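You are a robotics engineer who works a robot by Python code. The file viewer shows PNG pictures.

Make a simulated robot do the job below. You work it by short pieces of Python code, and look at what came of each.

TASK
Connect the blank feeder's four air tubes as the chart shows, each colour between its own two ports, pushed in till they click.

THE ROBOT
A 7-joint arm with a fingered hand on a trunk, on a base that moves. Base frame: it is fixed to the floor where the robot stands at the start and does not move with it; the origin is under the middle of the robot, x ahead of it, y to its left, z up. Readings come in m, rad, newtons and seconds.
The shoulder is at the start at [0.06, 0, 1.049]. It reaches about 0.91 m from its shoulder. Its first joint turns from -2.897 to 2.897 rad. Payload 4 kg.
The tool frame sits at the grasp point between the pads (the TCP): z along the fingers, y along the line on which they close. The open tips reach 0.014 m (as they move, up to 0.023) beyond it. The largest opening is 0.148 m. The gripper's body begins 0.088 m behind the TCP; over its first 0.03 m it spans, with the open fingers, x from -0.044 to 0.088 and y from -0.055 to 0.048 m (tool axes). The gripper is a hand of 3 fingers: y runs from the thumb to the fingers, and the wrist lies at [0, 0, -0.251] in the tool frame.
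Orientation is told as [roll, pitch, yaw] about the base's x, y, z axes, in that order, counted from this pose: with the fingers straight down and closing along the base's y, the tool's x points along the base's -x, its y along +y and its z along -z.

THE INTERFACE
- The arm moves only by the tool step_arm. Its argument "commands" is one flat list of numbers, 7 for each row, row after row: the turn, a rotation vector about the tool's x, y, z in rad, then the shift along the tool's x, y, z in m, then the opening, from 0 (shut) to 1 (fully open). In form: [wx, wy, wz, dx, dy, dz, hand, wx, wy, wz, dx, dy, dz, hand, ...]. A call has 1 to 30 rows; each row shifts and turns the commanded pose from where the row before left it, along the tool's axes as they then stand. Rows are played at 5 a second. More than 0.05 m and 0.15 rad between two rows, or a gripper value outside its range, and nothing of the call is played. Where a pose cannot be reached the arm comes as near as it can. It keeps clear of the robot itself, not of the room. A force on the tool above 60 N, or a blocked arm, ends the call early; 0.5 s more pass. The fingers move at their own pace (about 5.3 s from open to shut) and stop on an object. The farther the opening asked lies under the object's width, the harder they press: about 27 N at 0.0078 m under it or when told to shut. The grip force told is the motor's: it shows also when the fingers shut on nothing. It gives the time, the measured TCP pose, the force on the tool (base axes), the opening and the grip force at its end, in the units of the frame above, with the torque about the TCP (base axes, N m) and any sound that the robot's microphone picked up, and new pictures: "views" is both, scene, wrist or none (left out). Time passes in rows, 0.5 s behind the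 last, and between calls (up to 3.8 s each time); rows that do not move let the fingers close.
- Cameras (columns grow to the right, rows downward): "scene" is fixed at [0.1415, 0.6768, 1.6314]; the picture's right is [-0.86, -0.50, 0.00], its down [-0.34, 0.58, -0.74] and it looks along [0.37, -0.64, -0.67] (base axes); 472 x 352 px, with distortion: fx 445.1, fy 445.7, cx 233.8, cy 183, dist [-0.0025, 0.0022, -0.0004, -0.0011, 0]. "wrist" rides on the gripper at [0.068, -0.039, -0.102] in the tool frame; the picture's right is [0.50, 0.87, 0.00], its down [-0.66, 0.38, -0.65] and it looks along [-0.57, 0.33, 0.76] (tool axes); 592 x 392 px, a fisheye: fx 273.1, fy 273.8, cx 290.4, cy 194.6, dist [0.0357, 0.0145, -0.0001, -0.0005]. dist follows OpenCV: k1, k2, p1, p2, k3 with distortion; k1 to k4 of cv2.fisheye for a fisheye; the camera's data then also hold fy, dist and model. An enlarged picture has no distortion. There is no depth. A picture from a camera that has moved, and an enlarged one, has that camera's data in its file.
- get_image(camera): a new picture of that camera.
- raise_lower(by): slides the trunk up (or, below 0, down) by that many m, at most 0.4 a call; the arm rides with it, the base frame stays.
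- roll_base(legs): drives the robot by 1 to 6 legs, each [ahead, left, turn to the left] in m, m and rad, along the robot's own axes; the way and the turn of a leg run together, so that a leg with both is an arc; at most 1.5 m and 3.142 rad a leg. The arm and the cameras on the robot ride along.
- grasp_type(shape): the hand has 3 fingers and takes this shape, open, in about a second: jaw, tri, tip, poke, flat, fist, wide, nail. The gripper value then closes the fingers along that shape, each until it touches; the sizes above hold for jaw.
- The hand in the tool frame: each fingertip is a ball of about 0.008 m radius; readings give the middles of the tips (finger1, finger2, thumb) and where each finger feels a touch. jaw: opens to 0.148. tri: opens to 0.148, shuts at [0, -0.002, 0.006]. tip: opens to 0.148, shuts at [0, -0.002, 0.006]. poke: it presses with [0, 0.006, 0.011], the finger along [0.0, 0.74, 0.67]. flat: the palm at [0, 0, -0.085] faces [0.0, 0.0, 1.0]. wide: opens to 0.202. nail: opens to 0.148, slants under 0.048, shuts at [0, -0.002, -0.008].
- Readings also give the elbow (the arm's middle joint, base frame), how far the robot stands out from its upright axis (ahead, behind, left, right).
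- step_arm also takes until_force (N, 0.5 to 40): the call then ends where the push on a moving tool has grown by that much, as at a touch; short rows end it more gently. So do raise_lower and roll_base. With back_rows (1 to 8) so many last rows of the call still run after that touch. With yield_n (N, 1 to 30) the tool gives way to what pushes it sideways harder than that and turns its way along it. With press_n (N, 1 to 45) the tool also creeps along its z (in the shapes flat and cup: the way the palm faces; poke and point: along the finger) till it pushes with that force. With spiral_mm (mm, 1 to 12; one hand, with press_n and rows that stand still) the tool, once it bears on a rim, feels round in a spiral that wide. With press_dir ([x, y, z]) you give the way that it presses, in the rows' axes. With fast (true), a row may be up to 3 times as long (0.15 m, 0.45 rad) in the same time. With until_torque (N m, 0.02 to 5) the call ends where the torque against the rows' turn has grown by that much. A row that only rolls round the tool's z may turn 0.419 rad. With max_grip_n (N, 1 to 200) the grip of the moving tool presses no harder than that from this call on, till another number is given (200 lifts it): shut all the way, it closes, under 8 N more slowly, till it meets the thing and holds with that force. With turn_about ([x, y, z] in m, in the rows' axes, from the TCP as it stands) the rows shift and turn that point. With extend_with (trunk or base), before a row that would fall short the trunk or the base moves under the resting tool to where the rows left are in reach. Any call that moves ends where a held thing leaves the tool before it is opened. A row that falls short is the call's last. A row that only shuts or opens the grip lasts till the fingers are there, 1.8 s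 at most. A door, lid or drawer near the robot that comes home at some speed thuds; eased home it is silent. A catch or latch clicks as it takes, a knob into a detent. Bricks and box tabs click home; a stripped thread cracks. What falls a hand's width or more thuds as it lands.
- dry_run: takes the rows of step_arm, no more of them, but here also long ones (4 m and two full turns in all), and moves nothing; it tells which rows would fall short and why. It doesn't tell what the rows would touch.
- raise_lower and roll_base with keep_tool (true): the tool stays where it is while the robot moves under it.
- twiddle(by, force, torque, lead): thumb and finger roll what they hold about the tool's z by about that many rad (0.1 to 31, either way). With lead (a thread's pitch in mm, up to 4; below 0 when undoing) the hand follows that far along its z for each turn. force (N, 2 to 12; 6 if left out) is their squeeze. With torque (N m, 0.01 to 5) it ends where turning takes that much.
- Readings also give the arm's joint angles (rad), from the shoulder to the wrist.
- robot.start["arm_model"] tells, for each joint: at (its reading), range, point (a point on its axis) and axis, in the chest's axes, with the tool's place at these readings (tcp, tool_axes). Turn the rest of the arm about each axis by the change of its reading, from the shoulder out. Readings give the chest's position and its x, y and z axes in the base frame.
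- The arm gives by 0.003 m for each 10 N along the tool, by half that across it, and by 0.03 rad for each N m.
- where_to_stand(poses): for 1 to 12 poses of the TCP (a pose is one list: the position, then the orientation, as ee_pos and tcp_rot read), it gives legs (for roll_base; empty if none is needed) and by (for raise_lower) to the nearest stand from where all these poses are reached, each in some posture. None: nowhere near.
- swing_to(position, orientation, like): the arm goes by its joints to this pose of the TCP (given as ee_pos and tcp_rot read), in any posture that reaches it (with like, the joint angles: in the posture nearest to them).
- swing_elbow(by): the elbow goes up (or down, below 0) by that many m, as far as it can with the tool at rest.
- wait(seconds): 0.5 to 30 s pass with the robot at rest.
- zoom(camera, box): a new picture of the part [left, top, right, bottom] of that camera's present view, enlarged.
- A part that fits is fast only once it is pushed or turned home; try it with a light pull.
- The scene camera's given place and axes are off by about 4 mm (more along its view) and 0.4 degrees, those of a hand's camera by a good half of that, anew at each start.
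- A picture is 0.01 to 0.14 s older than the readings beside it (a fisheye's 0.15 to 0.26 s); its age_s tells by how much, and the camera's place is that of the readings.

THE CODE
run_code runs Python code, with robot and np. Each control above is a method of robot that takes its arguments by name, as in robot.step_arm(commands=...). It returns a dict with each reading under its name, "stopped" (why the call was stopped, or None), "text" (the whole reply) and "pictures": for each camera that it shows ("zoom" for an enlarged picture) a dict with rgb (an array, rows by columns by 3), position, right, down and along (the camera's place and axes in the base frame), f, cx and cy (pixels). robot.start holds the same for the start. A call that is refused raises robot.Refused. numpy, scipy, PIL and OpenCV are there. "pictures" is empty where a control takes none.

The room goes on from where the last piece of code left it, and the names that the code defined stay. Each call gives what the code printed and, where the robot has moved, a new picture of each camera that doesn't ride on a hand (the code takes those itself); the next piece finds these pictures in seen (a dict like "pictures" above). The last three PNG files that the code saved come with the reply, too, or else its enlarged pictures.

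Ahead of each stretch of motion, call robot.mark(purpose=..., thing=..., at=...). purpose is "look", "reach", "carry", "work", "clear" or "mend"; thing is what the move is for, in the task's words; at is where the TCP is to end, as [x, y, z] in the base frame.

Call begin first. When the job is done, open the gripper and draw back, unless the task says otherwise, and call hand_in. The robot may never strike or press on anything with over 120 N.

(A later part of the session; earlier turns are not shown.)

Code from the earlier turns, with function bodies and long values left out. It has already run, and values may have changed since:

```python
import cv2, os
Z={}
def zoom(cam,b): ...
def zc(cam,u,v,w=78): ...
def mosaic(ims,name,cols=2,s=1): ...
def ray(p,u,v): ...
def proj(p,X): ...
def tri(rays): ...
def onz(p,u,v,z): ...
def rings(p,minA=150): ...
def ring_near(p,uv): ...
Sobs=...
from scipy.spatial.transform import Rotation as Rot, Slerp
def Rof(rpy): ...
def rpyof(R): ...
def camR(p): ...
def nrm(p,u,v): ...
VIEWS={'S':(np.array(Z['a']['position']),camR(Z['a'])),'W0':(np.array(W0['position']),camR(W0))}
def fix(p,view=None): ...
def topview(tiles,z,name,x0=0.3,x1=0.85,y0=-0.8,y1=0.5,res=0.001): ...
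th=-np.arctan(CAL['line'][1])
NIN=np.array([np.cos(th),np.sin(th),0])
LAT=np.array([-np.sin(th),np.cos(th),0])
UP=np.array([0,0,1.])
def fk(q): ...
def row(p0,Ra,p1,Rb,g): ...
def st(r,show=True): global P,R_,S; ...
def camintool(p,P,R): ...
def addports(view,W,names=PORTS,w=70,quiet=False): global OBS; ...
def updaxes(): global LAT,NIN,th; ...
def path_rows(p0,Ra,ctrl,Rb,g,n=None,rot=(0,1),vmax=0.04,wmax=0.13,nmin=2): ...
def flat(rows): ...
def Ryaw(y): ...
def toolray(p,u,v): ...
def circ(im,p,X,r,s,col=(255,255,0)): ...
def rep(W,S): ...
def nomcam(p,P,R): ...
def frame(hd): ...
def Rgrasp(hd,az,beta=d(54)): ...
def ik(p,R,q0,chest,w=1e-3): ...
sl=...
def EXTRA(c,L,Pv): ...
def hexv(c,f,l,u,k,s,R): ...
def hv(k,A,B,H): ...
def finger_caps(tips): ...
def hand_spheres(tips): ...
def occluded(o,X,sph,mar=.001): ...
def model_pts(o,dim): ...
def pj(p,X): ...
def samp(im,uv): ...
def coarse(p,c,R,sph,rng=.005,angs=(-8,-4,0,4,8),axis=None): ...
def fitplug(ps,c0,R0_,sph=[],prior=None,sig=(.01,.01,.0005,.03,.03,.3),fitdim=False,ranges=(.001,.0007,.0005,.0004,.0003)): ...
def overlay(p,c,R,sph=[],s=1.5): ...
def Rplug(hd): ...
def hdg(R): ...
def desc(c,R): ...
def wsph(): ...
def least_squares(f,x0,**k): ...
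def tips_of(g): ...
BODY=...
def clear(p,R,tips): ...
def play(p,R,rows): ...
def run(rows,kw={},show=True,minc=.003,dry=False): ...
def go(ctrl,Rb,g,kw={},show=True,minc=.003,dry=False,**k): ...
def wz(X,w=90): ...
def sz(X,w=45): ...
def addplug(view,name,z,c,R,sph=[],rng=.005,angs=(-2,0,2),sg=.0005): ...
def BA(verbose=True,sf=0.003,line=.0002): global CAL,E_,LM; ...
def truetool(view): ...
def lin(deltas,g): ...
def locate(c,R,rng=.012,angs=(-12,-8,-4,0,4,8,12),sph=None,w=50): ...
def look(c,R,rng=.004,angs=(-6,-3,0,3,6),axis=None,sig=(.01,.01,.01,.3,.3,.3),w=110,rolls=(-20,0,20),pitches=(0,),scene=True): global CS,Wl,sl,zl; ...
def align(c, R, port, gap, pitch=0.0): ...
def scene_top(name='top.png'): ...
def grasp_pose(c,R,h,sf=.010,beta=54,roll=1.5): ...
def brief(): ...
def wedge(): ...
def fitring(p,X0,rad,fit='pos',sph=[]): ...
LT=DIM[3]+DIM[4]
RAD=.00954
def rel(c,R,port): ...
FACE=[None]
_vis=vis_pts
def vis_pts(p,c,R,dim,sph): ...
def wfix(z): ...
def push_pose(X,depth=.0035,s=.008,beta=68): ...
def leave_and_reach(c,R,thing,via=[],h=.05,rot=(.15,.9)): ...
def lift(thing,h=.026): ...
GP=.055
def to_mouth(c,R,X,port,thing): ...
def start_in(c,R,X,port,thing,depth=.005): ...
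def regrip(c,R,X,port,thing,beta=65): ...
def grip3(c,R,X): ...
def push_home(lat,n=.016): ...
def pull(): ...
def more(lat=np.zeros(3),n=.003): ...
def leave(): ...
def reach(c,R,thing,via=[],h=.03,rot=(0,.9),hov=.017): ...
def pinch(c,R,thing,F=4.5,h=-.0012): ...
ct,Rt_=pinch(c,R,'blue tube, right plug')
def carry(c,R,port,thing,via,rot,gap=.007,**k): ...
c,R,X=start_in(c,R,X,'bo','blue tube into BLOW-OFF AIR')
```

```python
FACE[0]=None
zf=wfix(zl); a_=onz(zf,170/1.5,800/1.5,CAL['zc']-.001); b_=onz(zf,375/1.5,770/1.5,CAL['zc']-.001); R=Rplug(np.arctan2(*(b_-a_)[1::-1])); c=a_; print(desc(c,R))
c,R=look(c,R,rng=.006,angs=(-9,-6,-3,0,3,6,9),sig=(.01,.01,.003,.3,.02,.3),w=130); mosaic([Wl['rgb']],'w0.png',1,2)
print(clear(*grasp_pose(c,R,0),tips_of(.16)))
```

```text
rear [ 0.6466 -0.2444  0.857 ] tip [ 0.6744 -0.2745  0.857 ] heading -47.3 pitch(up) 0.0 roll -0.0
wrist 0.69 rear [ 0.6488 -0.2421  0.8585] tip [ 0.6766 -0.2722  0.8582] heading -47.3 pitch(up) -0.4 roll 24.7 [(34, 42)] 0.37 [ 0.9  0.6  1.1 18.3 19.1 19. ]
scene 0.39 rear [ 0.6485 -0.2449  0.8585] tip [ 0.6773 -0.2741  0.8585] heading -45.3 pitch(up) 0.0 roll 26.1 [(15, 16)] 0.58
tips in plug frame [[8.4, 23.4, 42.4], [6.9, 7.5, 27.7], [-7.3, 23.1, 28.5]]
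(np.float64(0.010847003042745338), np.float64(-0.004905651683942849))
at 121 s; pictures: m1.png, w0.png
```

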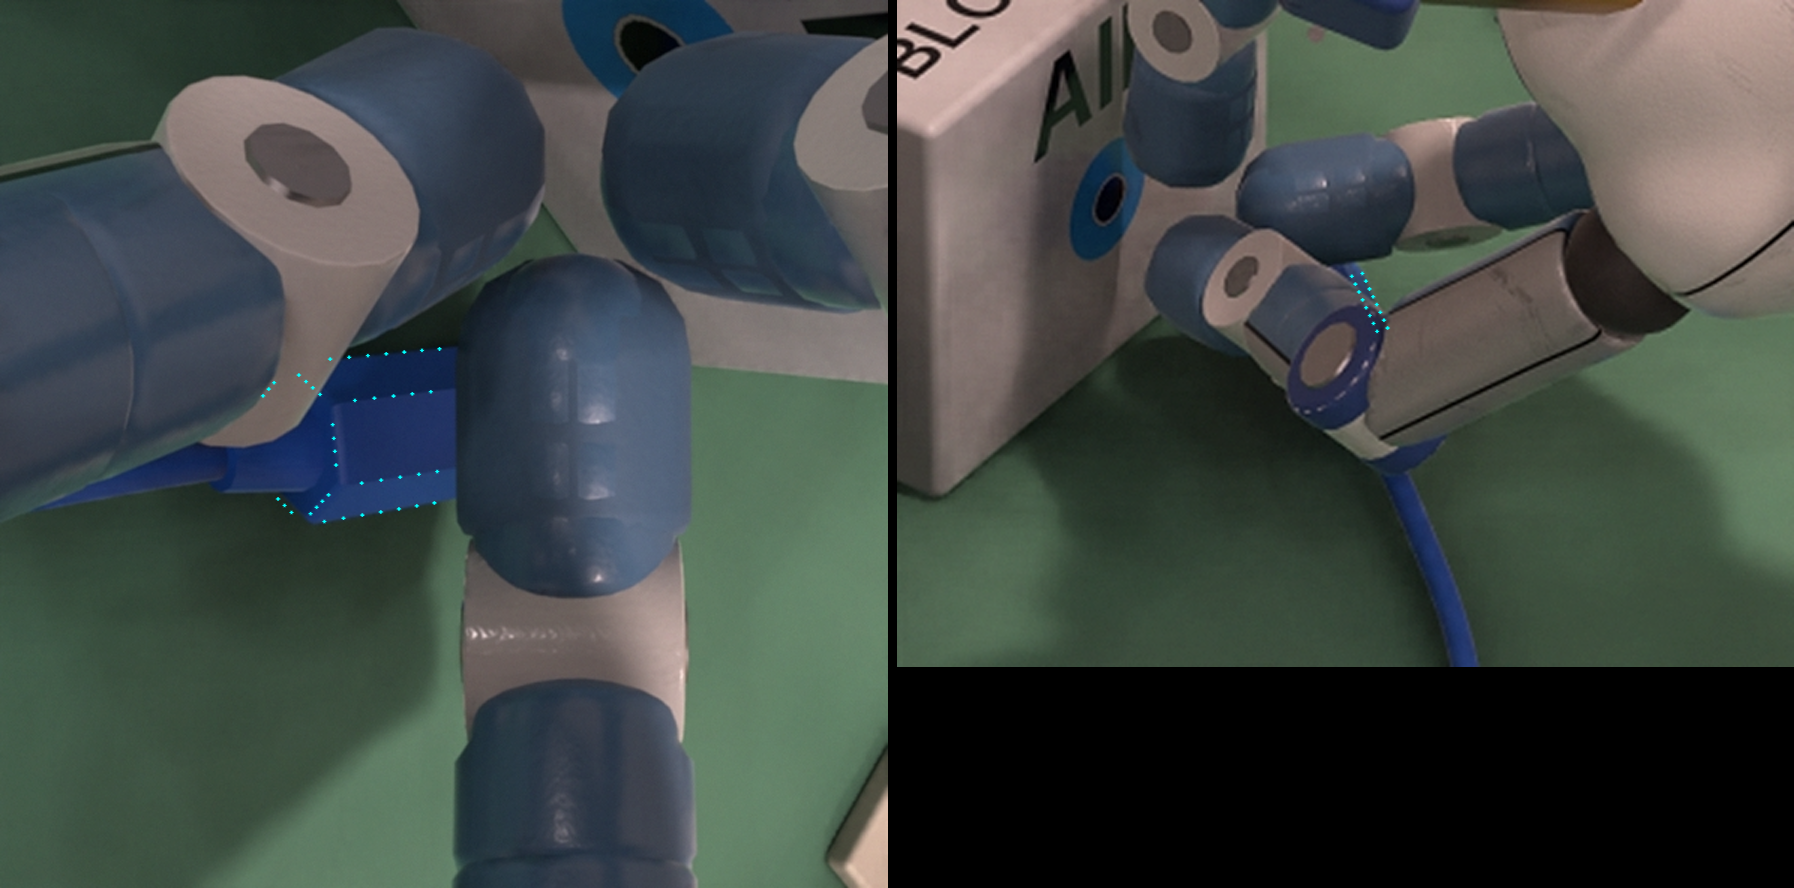

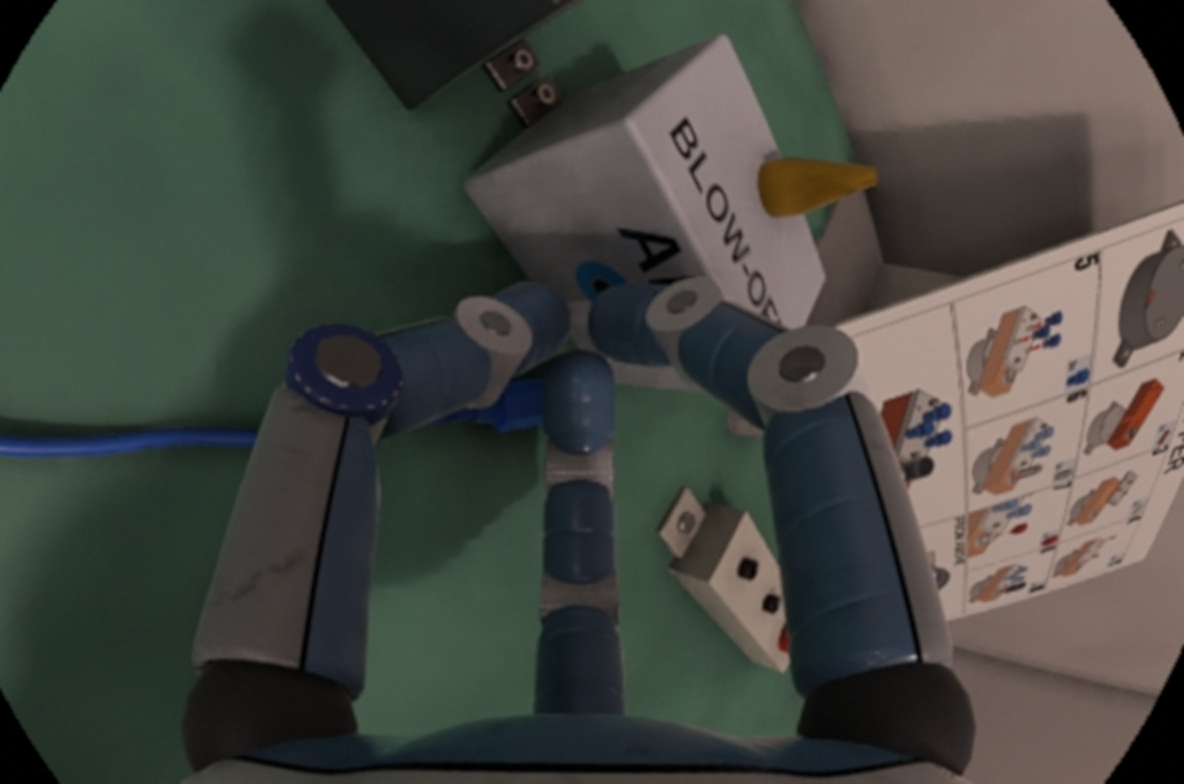

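```python
def pinch(c,R,thing,F=4.5,h=-.0012,purpose='reach',fz0=9):
    tg,Rg=grasp_pose(c,R,h); tg[2]+=.5*np.clip(c[2]+.001-CAL['zc'],-.002,.002); dl=tg-P; hh=dl*[1,1,0]; v=dl*[0,0,1]
    robot.mark(purpose=purpose,thing=thing,at=tg.tolist())
    run(path_rows(P,R_,[P+hh+v*.25,tg],Rg,lambda t:.16 if t<.7 else .128,n=5)+lin([[0,0,0]]*2,.128),dict(max_grip_n=1),show=False); brief()
    fz=S.get('mean force',S['wrist_force'])[2]
    dz=float(np.clip((fz0-fz)/2500,-.001,.0035)); print('press more',dz)
    for k in range(3):
        run(lin([[0,0,-dz/2]]*2+[[0,0,0]]*4,GP),dict(max_grip_n=F),show=False); brief()
        if not S['stopped']: break
        dz=.0025
    return R_.T@(c-tg-UP*.002),R_.T@R
tg,Rg=grasp_pose(c,R,.017)
robot.mark(purpose='mend',thing='blue tube, right plug',at=tg.tolist())
go([tg+UP*.008,tg],Rg,.16,show=False,minc=0); brief()
c,R=look(c,R,rng=.006,sig=(.01,.01,.003,.3,.02,.3),w=120); os.replace('m1.png','m0.png')
ct,Rt_=pinch(c,R,'blue tube, right plug',purpose='mend')
lift('blue tube to BLOW-OFF AIR')
c,R=look(P+R_@ct,R_@Rt_)
```

```text
9 rows; clearance blocks 0.0025 table 0.0121
{'t': 123.2, 'ee_pos': [0.6541, -0.2494, 0.8834], 'wrist_force': [-0.5, 0.2, 0.3], 'grip_width': 0.0237, 'finger_force': 0.0}
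wrist 0.82 rear [ 0.6473 -0.2424  0.8553] tip [ 0.6742 -0.2733  0.8554] heading -49.0 pitch(up) 0.1 roll 22.4 [(74, 82)] 0.5 [ 0.6  1.   0.7 16.4  7.3 11.2]
scene 0.11 rear [ 0.6464 -0.2519  0.855 ] tip [ 0.6744 -0.2818  0.8556] heading -46.9 pitch(up) 0.8 roll 23.5 [(7, 77)] 0.71
tips in plug frame [[25.7, 0.5, 40.6], [9.4, -16.2, 16.2], [8.2, 18.6, 16.9]]
7 rows; clearance blocks 0.0122 table -0.0060
{'t': 124.9, 'ee_pos': [0.6552, -0.2501, 0.8688], 'wrist_force': [0.4, -0.6, 2.7], 'mean force': [0.49, 0.38, 3.37], 'grip_width': 0.0194, 'finger_force': 0.1, 'touch': [None, [-0.0209, 0.0072, 0.0105], [-0.0041, -0.0187, 0.0142]]}
press more 0.002252
6 rows; clearance blocks 0.0123 table -0.0044
{'t': 126.2, 'ee_pos': [0.655, -0.2501, 0.8668], 'wrist_force': [1.6, 1.5, 6.7], 'mean force': [1.42, 1.46, 6.14], 'grip_width': 0.0161, 'finger_force': 4.5, 'touch': [None, [-0.0088, 0.0037, 0.0051], [-0.0032, -0.0128, 0.0101]]}
5 rows; clearance blocks 0.0149 table -0.0009
{'t': 127.6, 'ee_pos': [0.655, -0.2505, 0.8905], 'wrist_force': [-0.6, -0.3, -0.1], 'grip_width': 0.0162, 'finger_force': 3.3, 'touch': [None, [-0.0105, 0.0011, 0.0056], [-0.0041, -0.0103, 0.0058]]}
wedge half-angle 15.7
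wrist 0.82 rear [ 0.6494 -0.2423  0.8811] tip [ 0.6762 -0.2733  0.8803] heading -49.2 pitch(up) -1.2 roll 22.7 [(53, 55)] 0.41 [ 0.8  1.3  0.9 21.1  9.5 16.2]
scene 0.33 rear [ 0.6486 -0.2402  0.8806] tip [ 0.6753 -0.2712  0.8811] heading -49.3 pitch(up) 0.7 roll 19.9 [(19, 37)] 0.64
tips in plug frame [[18.5, -1.0, 15.9], [10.0, -12.6, 0.7], [9.3, 12.1, 0.7]]
at 128 s; pictures: scene, m0.png, m1.png
```

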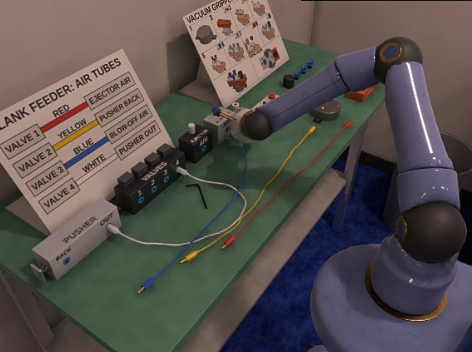

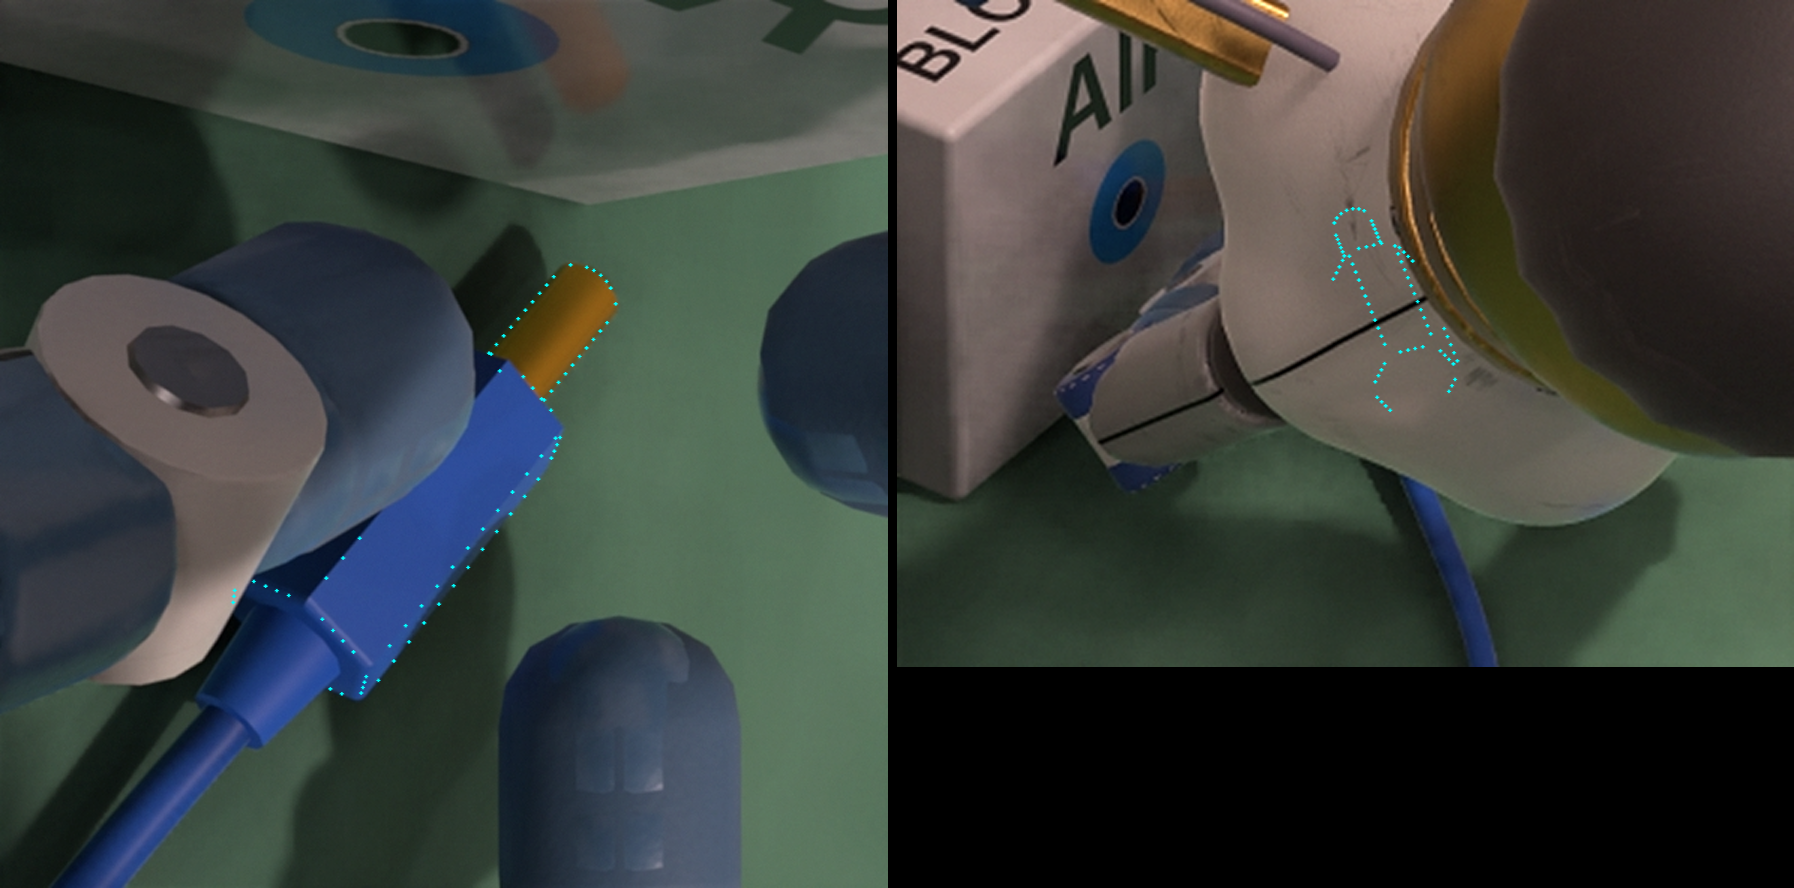

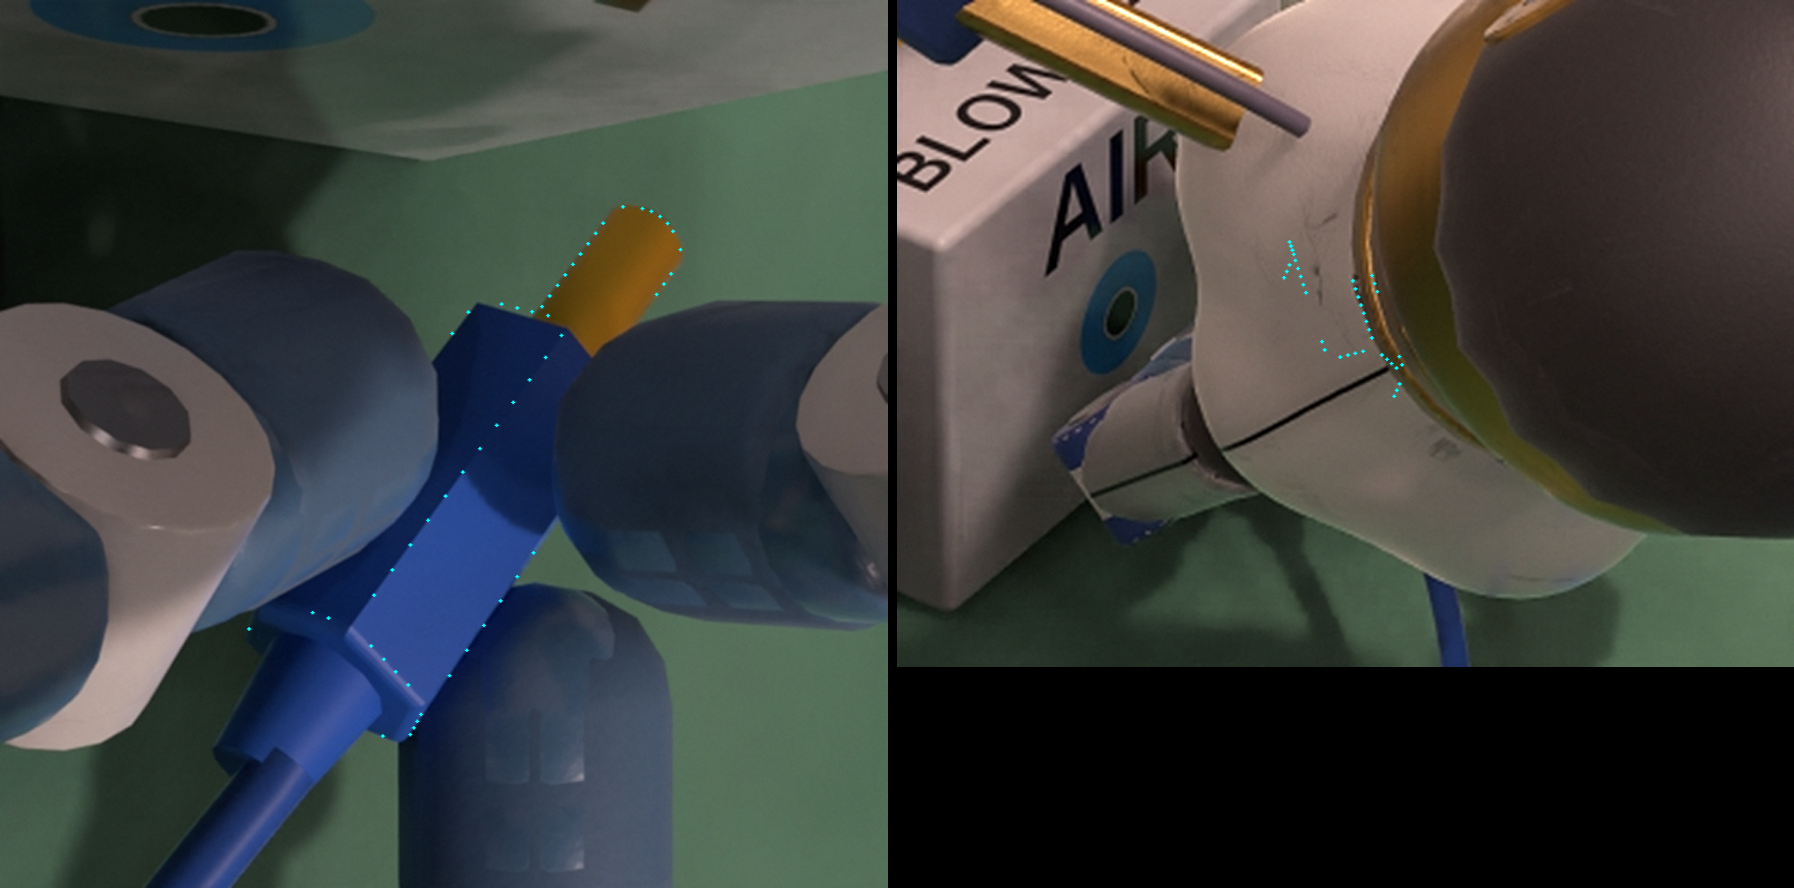

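```python
def vis_pts(p,c,R,dim,sph):
    if np.linalg.norm(p['position']-VIEWS['S'][0])<.05 and len(sph):
        ex=BODY[:-1]+[(np.array([.073,-.042,-.109]),.016)]+[(np.array([.866*r,-.5*r,-.115]),.007) for r in np.arange(.04,.08,.005)]
        sph=sph+[(P+R_@c_,r) for c_,r in ex]
    X,uv,tg,n,Wt,vis=_vis(p,c,R,dim,sph)
    if FACE[0] is not None: vis&=X[:,0]<FACE[0]
    return X,uv,tg,n,Wt,vis
def pe(nm,c,R,X):
    e=c+R[:,0]*LT-X; print('  %s: in %.1f left %.1f up %.1f, yaw %.1f pitch %.1f'%(nm,e@NIN*1000,e@LAT*1000,e[2]*1000,np.degrees(hdg(R)-th),np.degrees(np.arcsin(R[2,0]))))
SRING={n:fitring(fix(Z[k]),LM[n],RAD,'rad')[0] for n,(k,uv) in Sobs.items()}
def refine(c,R,X,port):
    zf=wfix(zl); sf=fix(sl); sf['position']=sf['position']+X-SRING[port]; sph=wsph()
    m=c+R[:,0]*.009; v=m-zf['position']; v/=np.linalg.norm(v); l=np.cross(UP,R[:,0])
    mid_=P+R_@np.array([-.0061,-.0034,.005]); k=((mid_-m)@l)/(v@l); cp=c+v*k; pe('pinch-centred',cp,R,X)
    c0=c+v*k*.6
    try:
        cs,Rs,i=fitplug([zf,sf],c0,R,sph,sig=(.003,.003,.003,.1,.05,.05)); pe('stereo %s rms %.2f'%(i['n'],i['rms']),cs,Rs,X)
        if i['n'][1][0]>=20 and i['rms']<.6: c0,R=(c0+cs)/2,Slerp([0,1],Rot.from_matrix([R,Rs]))(.5).as_matrix()
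    except Exception as e: print('no stereo',e)
    pe('USED',c0,R,X); mosaic([overlay(zf,c0,R,sph),overlay(sf,c0,R,sph,1.9)],'m1.png')
    return c0,R
c,R,X=carry(c,R,'bo','blue tube to BLOW-OFF AIR',lambda tg:[tg-NIN*.006-LAT*.008],(0,1),vmax=.016,gap=.005)
c,R=refine(c,R,X,'bo')
```

```text
11 rows; clearance blocks 0.0154 table 0.0198
{'t': 130.1, 'ee_pos': [0.6493, -0.2382, 0.8901], 'wrist_force': [-1.0, -0.2, -0.2], 'grip_width': 0.0154, 'finger_force': 3.1, 'touch': [None, [-0.0097, 0.002, 0.0054], [-0.0042, -0.0101, 0.0069]]}
wedge half-angle 9.3
[1.426, 1.011, 1.025, 1.915, 0.379, -0.199, -0.276]
wrist 0.83 rear [ 0.6404 -0.2374  0.8782] tip [ 0.6812 -0.2401  0.88  ] heading -3.7 pitch(up) 2.6 roll 24.6 [(61, 62)] 0.32 [ 0.8  1.   0.7 22.   7.3 11.8]
scene 0.76 rear [ 0.6423 -0.2395  0.8772] tip [ 0.6832 -0.242   0.8792] heading -3.5 pitch(up) 2.8 roll 25.4 [(58, 59)] 0.48
tips in plug frame [[18.2, -1.5, 18.6], [10.4, -12.1, 2.6], [8.8, 13.1, 3.2]]
ring [ 0.6869 -0.238   0.8804] 102 rms 0.17 | tip-port: in -5.5 left -2.5 up -0.4 mm, yaw 1.0 pitch 2.6
  pinch-centred: in -5.5 left -2.6 up -0.5, yaw 1.0 pitch 2.6
  stereo [(62, 63), (63, 63)] rms 0.40: in -5.4 left -2.6 up -0.5, yaw 1.0 pitch 2.6
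  USED: in -5.5 left -2.6 up -0.5, yaw 1.0 pitch 2.6
at 131 s; pictures: scene, w0.png, top.png, m1.png
```

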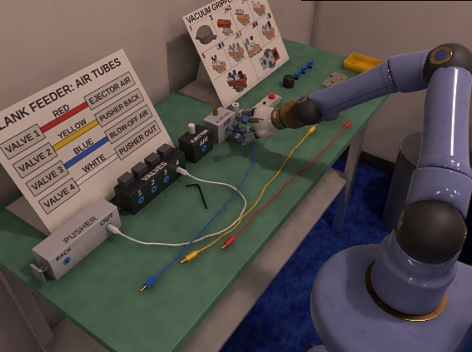

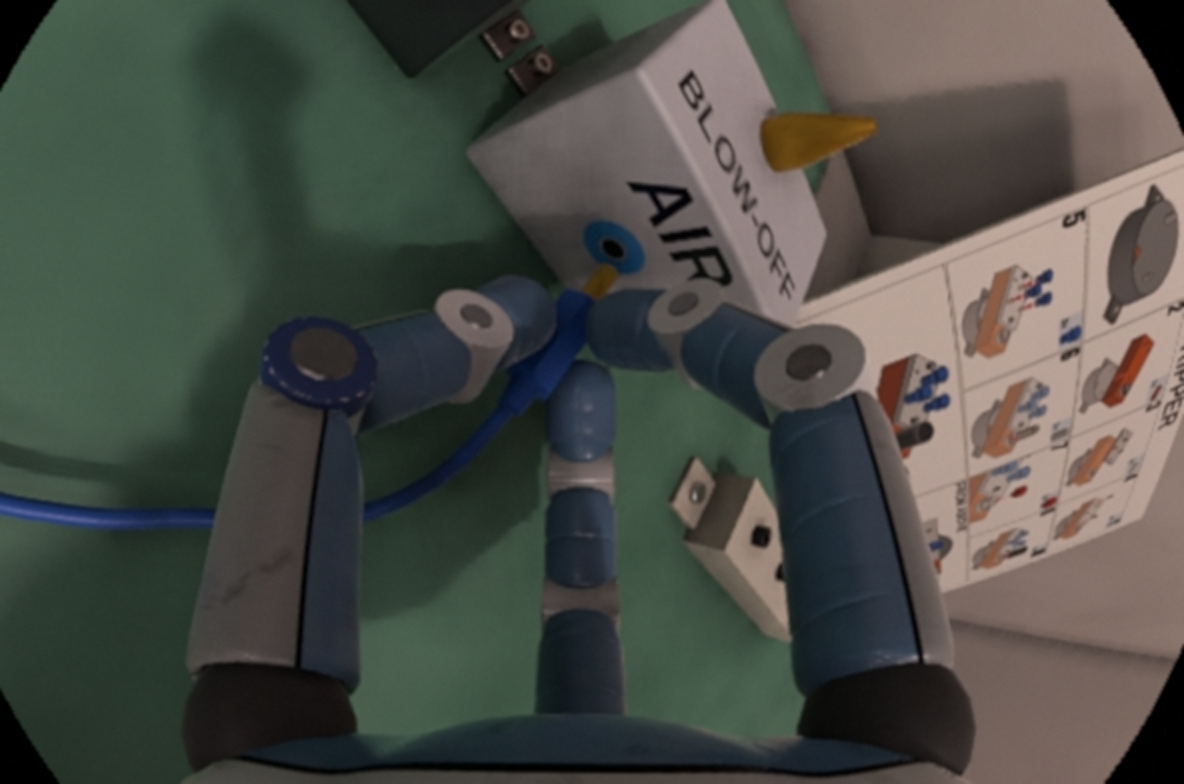

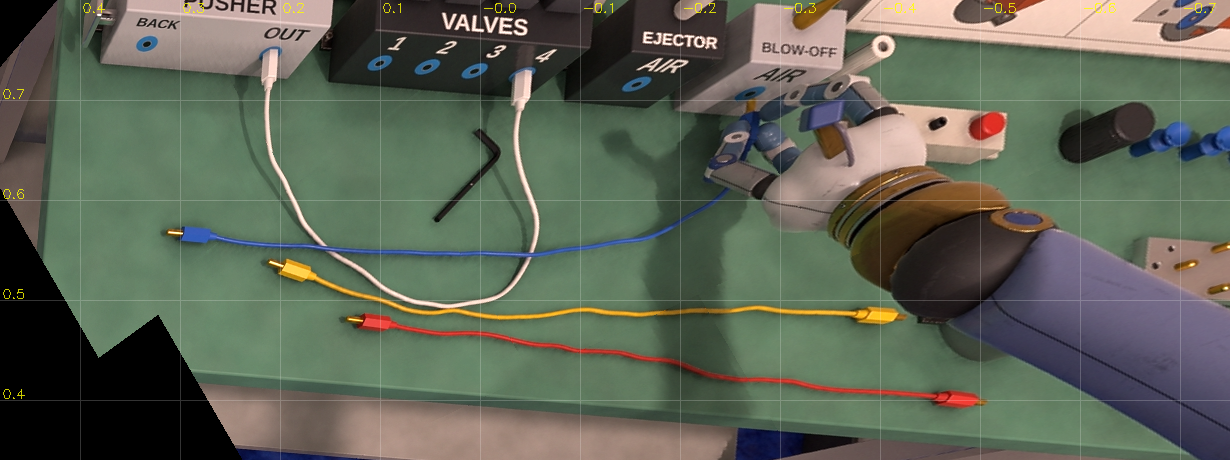

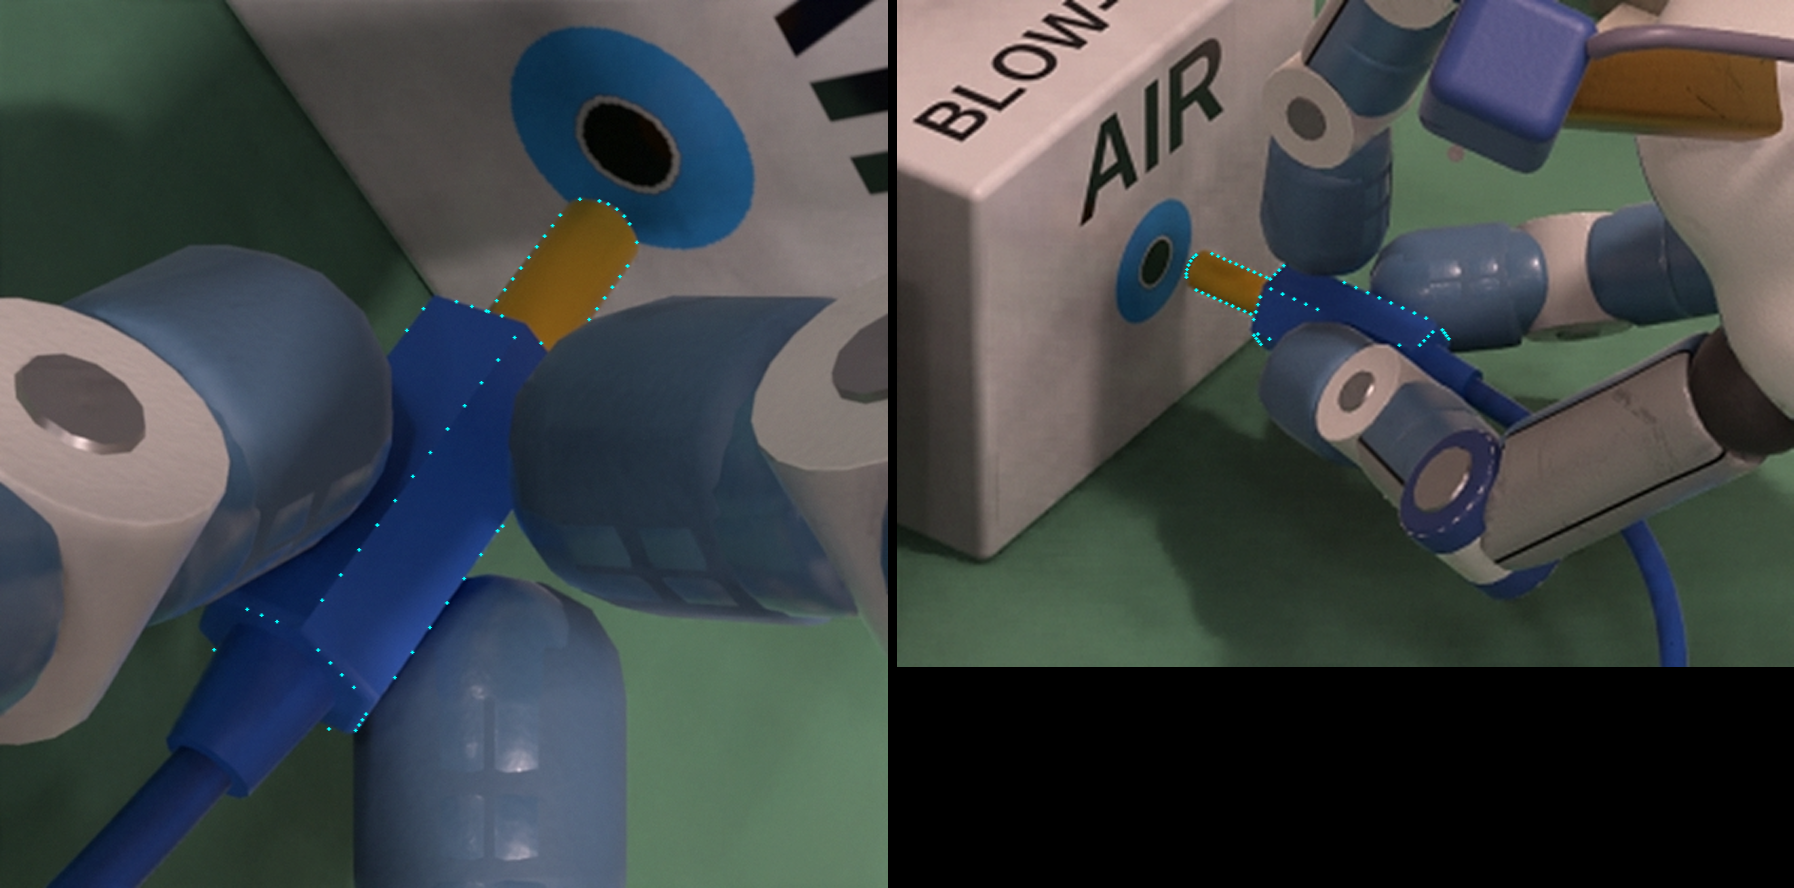

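```python
import inspect
print(c,hdg(R),X,P)
```

```text
[ 0.6404 -0.2375  0.8781] -0.06531673545606452 [ 0.6869 -0.238   0.8804] [ 0.6493 -0.2382  0.8901]
at 131 s; pictures: none, as the robot has not moved
```

```python
c,R,X=to_mouth(c,R,X,'bo','blue tube plug')
c,R=refine(c,R,X,'bo')
```

```text
3 rows; clearance blocks 0.0154 table 0.0201
{'t': 131.5, 'ee_pos': [0.656, -0.2348, 0.8921], 'wrist_force': [0.4, 0.5, 0.4], 'grip_width': 0.0154, 'finger_force': 3.6, 'touch': [None, [-0.0095, 0.0023, 0.0058], [-0.0035, -0.0103, 0.0055]]}
wrist 0.79 rear [ 0.6467 -0.2341  0.8803] tip [ 0.6876 -0.2371  0.8809] heading -4.3 pitch(up) 0.8 roll 24.6 [(59, 62)] 0.41 [ 0.7  1.1  0.7 21.   7.1 12.3]
scene 0.80 rear [ 0.6469 -0.2375  0.8796] tip [ 0.6878 -0.2404  0.8803] heading -4.1 pitch(up) 1.0 roll 22.0 [(55, 56)] 0.63
tips in plug frame [[18.9, -1.4, 18.1], [10.3, -12.0, 2.4], [8.9, 13.2, 3.1]]
ring [ 0.6885 -0.2365  0.8799] 81 rms 0.17 | tip-port: in -0.9 left -0.6 up 1.0 mm, yaw 0.4 pitch 0.8
  pinch-centred: in -0.9 left -0.6 up 1.1, yaw 0.4 pitch 0.8
  stereo [(61, 64), (63, 63)] rms 0.58: in -0.6 left -0.9 up 0.4, yaw 0.7 pitch 1.0
  USED: in -0.7 left -0.8 up 0.7, yaw 0.6 pitch 0.9
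at 132 s; pictures: scene, m1.png
```

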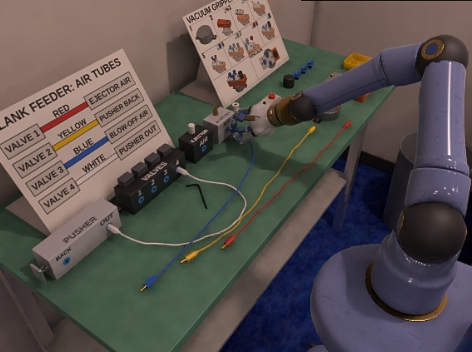

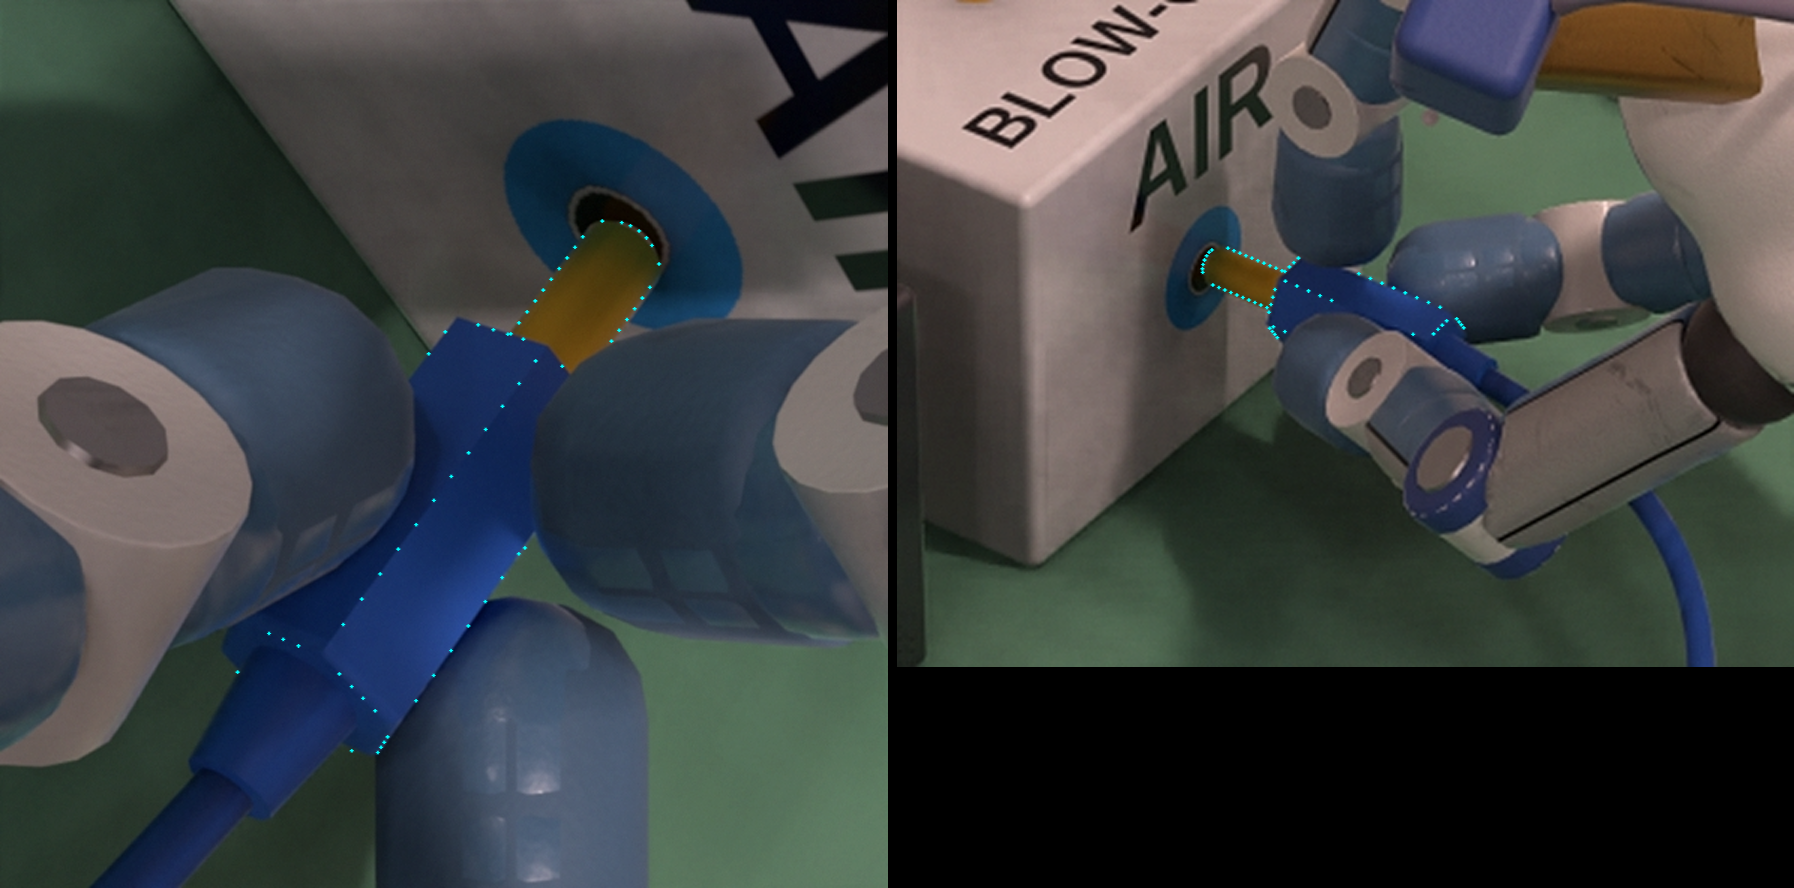

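```python
def nose_in(c,R,X,port,thing,depth=.0015):
    e=c+R[:,0]*LT-X; lat=-(e-NIN*(e@NIN))*.8; n=depth-e@NIN
    assert np.linalg.norm(lat)<.002
    ct,Rt_=R_.T@(c-P),R_.T@R
    robot.mark(purpose='work',thing=thing,at=(P+lat+NIN*n).tolist())
    P0=P.copy()
    run(lin([lat,NIN*n*.3,NIN*n*.4,NIN*n*.3],GP),minc=-1,show=False); brief(); print('asked',lat+NIN*n,'got',P-P0)
    FACE[0]=.039
    c,R=look(P+R_@ct,R_@Rt_,rolls=(0,)); return c,R,rel(c,R,port)
c,R,X=nose_in(c,R,X,'bo','blue tube plug')
```

```text
4 rows; clearance blocks 0.0109 table 0.0211
{'t': 133.2, 'ee_pos': [0.6575, -0.2327, 0.8911], 'wrist_force': [-0.8, -0.8, 0.4], 'grip_width': 0.0154, 'finger_force': 3.3, 'touch': [None, [-0.0109, 0.0015, 0.0061], [-0.0039, -0.0099, 0.0061]]}
asked [ 0.0023  0.0004 -0.0006] got [ 0.0015  0.0021 -0.001 ]
wrist 0.77 rear [ 0.6481 -0.2319  0.8795] tip [ 0.689  -0.2349  0.8801] heading -4.2 pitch(up) 0.9 roll 24.5 [(50, 53)] 0.43 [ 1.   1.7  1.  24.4 19.8 36.8]
scene 0.69 rear [ 0.649  -0.2347  0.8792] tip [ 0.6897 -0.239   0.8797] heading -6.1 pitch(up) 0.7 roll 23.8 [(46, 48)] 0.63
tips in plug frame [[19.0, -1.5, 17.9], [10.4, -12.1, 2.2], [9.0, 13.1, 3.0]]
ring [ 0.6886 -0.2356  0.8796] 69 rms 0.18 | tip-port: in 0.3 left 0.8 up 0.5 mm, yaw 0.5 pitch 0.9
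at 133 s; pictures: scene, m1.png
```

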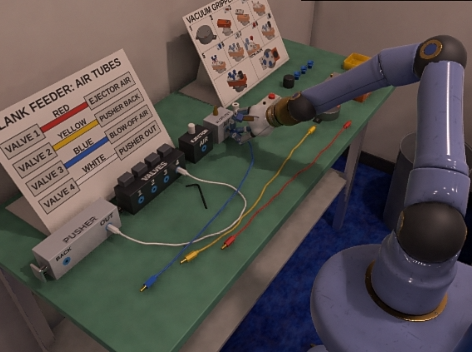

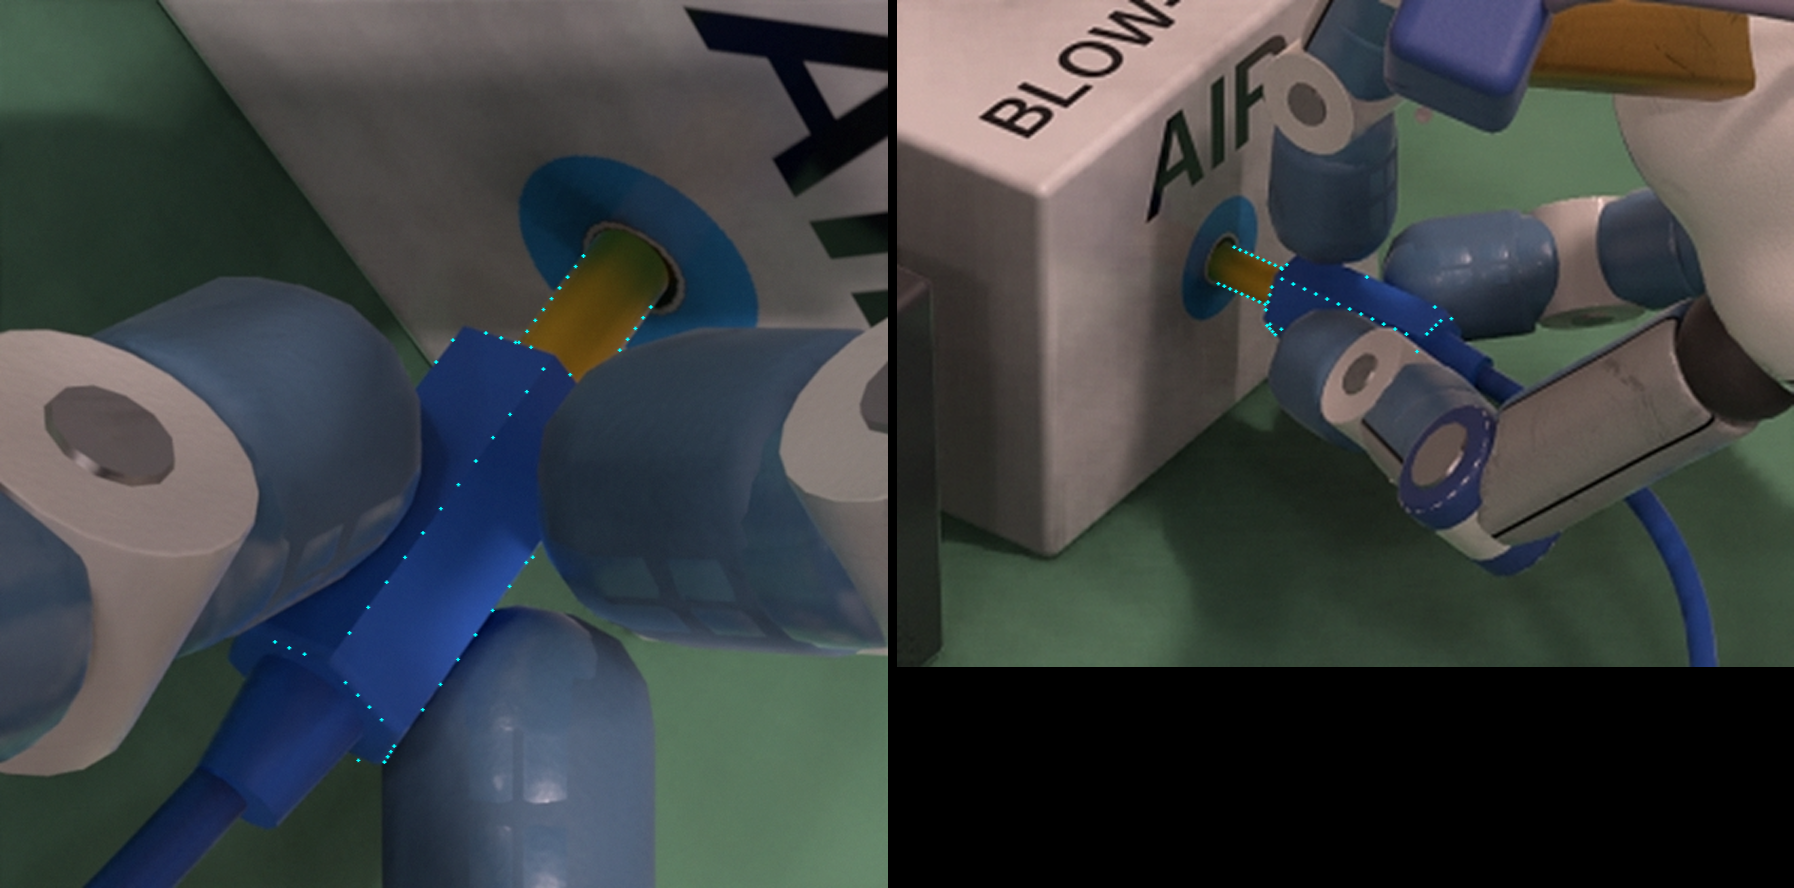

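```python
c,R,X=start_in(c,R,X,'bo','blue tube plug')
```

```text
7 rows; clearance blocks 0.0070 table 0.0203
{'t': 135.1, 'ee_pos': [0.6599, -0.2349, 0.8913], 'wrist_force': [-2.4, -0.5, 0.1], 'mean force': [-2.5, 0.47, 0.0], 'grip_width': 0.0147, 'finger_force': 4.6, 'touch': [None, [-0.0098, 0.0015, 0.0062], [-0.0041, -0.0099, 0.0066]]}
wrist 0.75 rear [ 0.65   -0.2342  0.8791] tip [ 0.6908 -0.2378  0.88  ] heading -5.0 pitch(up) 1.2 roll 25.2 [(43, 46)] 0.35 [ 0.7  1.2  0.7 18.8 16.6 28.4]
scene 0.69 rear [ 0.6521 -0.2374  0.879 ] tip [ 0.6929 -0.2407  0.879 ] heading -4.6 pitch(up) 0.1 roll 24.4 [(41, 41)] 0.63
tips in plug frame [[18.6, -0.4, 18.6], [10.4, -12.3, 3.0], [9.4, 13.5, 3.5]]
ring [ 0.6872 -0.2378  0.8796] 58 rms 0.19 | tip-port: in 3.6 left 0.3 up 0.4 mm, yaw -0.3 pitch 1.2
at 135 s; pictures: scene, m1.png
```

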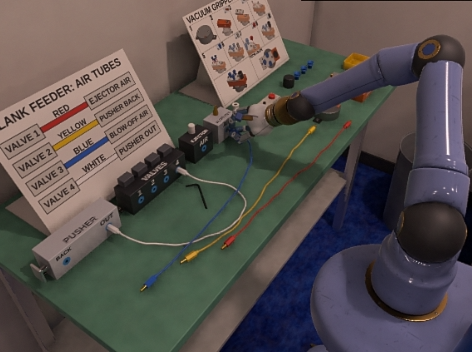

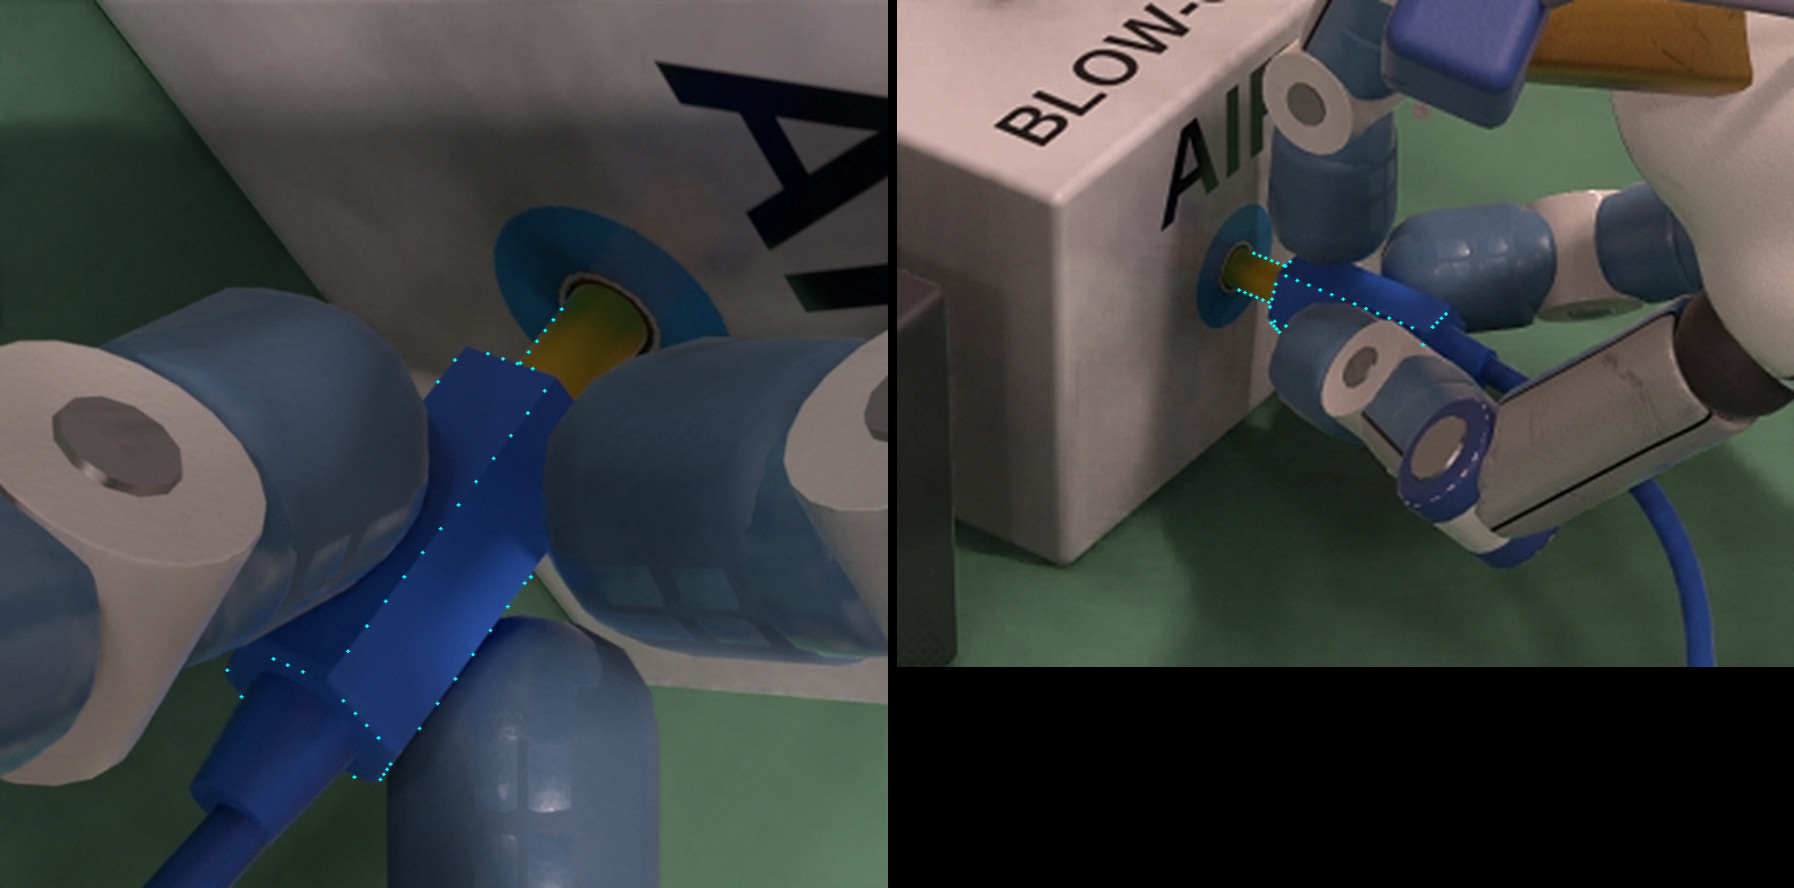

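```python
run(lin([NIN*.0007]*2+[[0,0,0]]*2,GP),minc=-1,show=False); brief()
c,R=look(c+NIN*.001,R,rolls=(0,)); X=rel(c,R,'bo')
```

```text
4 rows; clearance blocks 0.0080 table 0.0211
{'t': 136.0, 'ee_pos': [0.6628, -0.2348, 0.8902], 'wrist_force': [-3.3, 0.2, 0.2], 'mean force': [-3.26, 0.86, -0.01], 'grip_width': 0.0148, 'finger_force': 4.7, 'touch': [None, [-0.0089, 0.0035, 0.0061], [-0.0032, -0.0093, 0.0061]]}
wrist 0.66 rear [ 0.6516 -0.234   0.8799] tip [ 0.6925 -0.2371  0.88  ] heading -4.2 pitch(up) 0.2 roll 22.8 [(39, 43)] 0.38 [ 0.8  1.4  0.9 20.3 18.8 31.6]
scene 0.66 rear [ 0.652  -0.2362  0.8798] tip [ 0.6929 -0.2394  0.8802] heading -4.5 pitch(up) 0.6 roll 23.3 [(42, 44)] 0.56
tips in plug frame [[18.3, -1.6, 15.5], [10.7, -12.1, 2.6], [11.1, 12.1, 1.8]]
ring [ 0.6885 -0.2374  0.8793] 60 rms 0.17 | tip-port: in 4.0 left 0.6 up 0.8 mm, yaw 0.5 pitch 0.2
at 136 s; pictures: scene, m1.png
```

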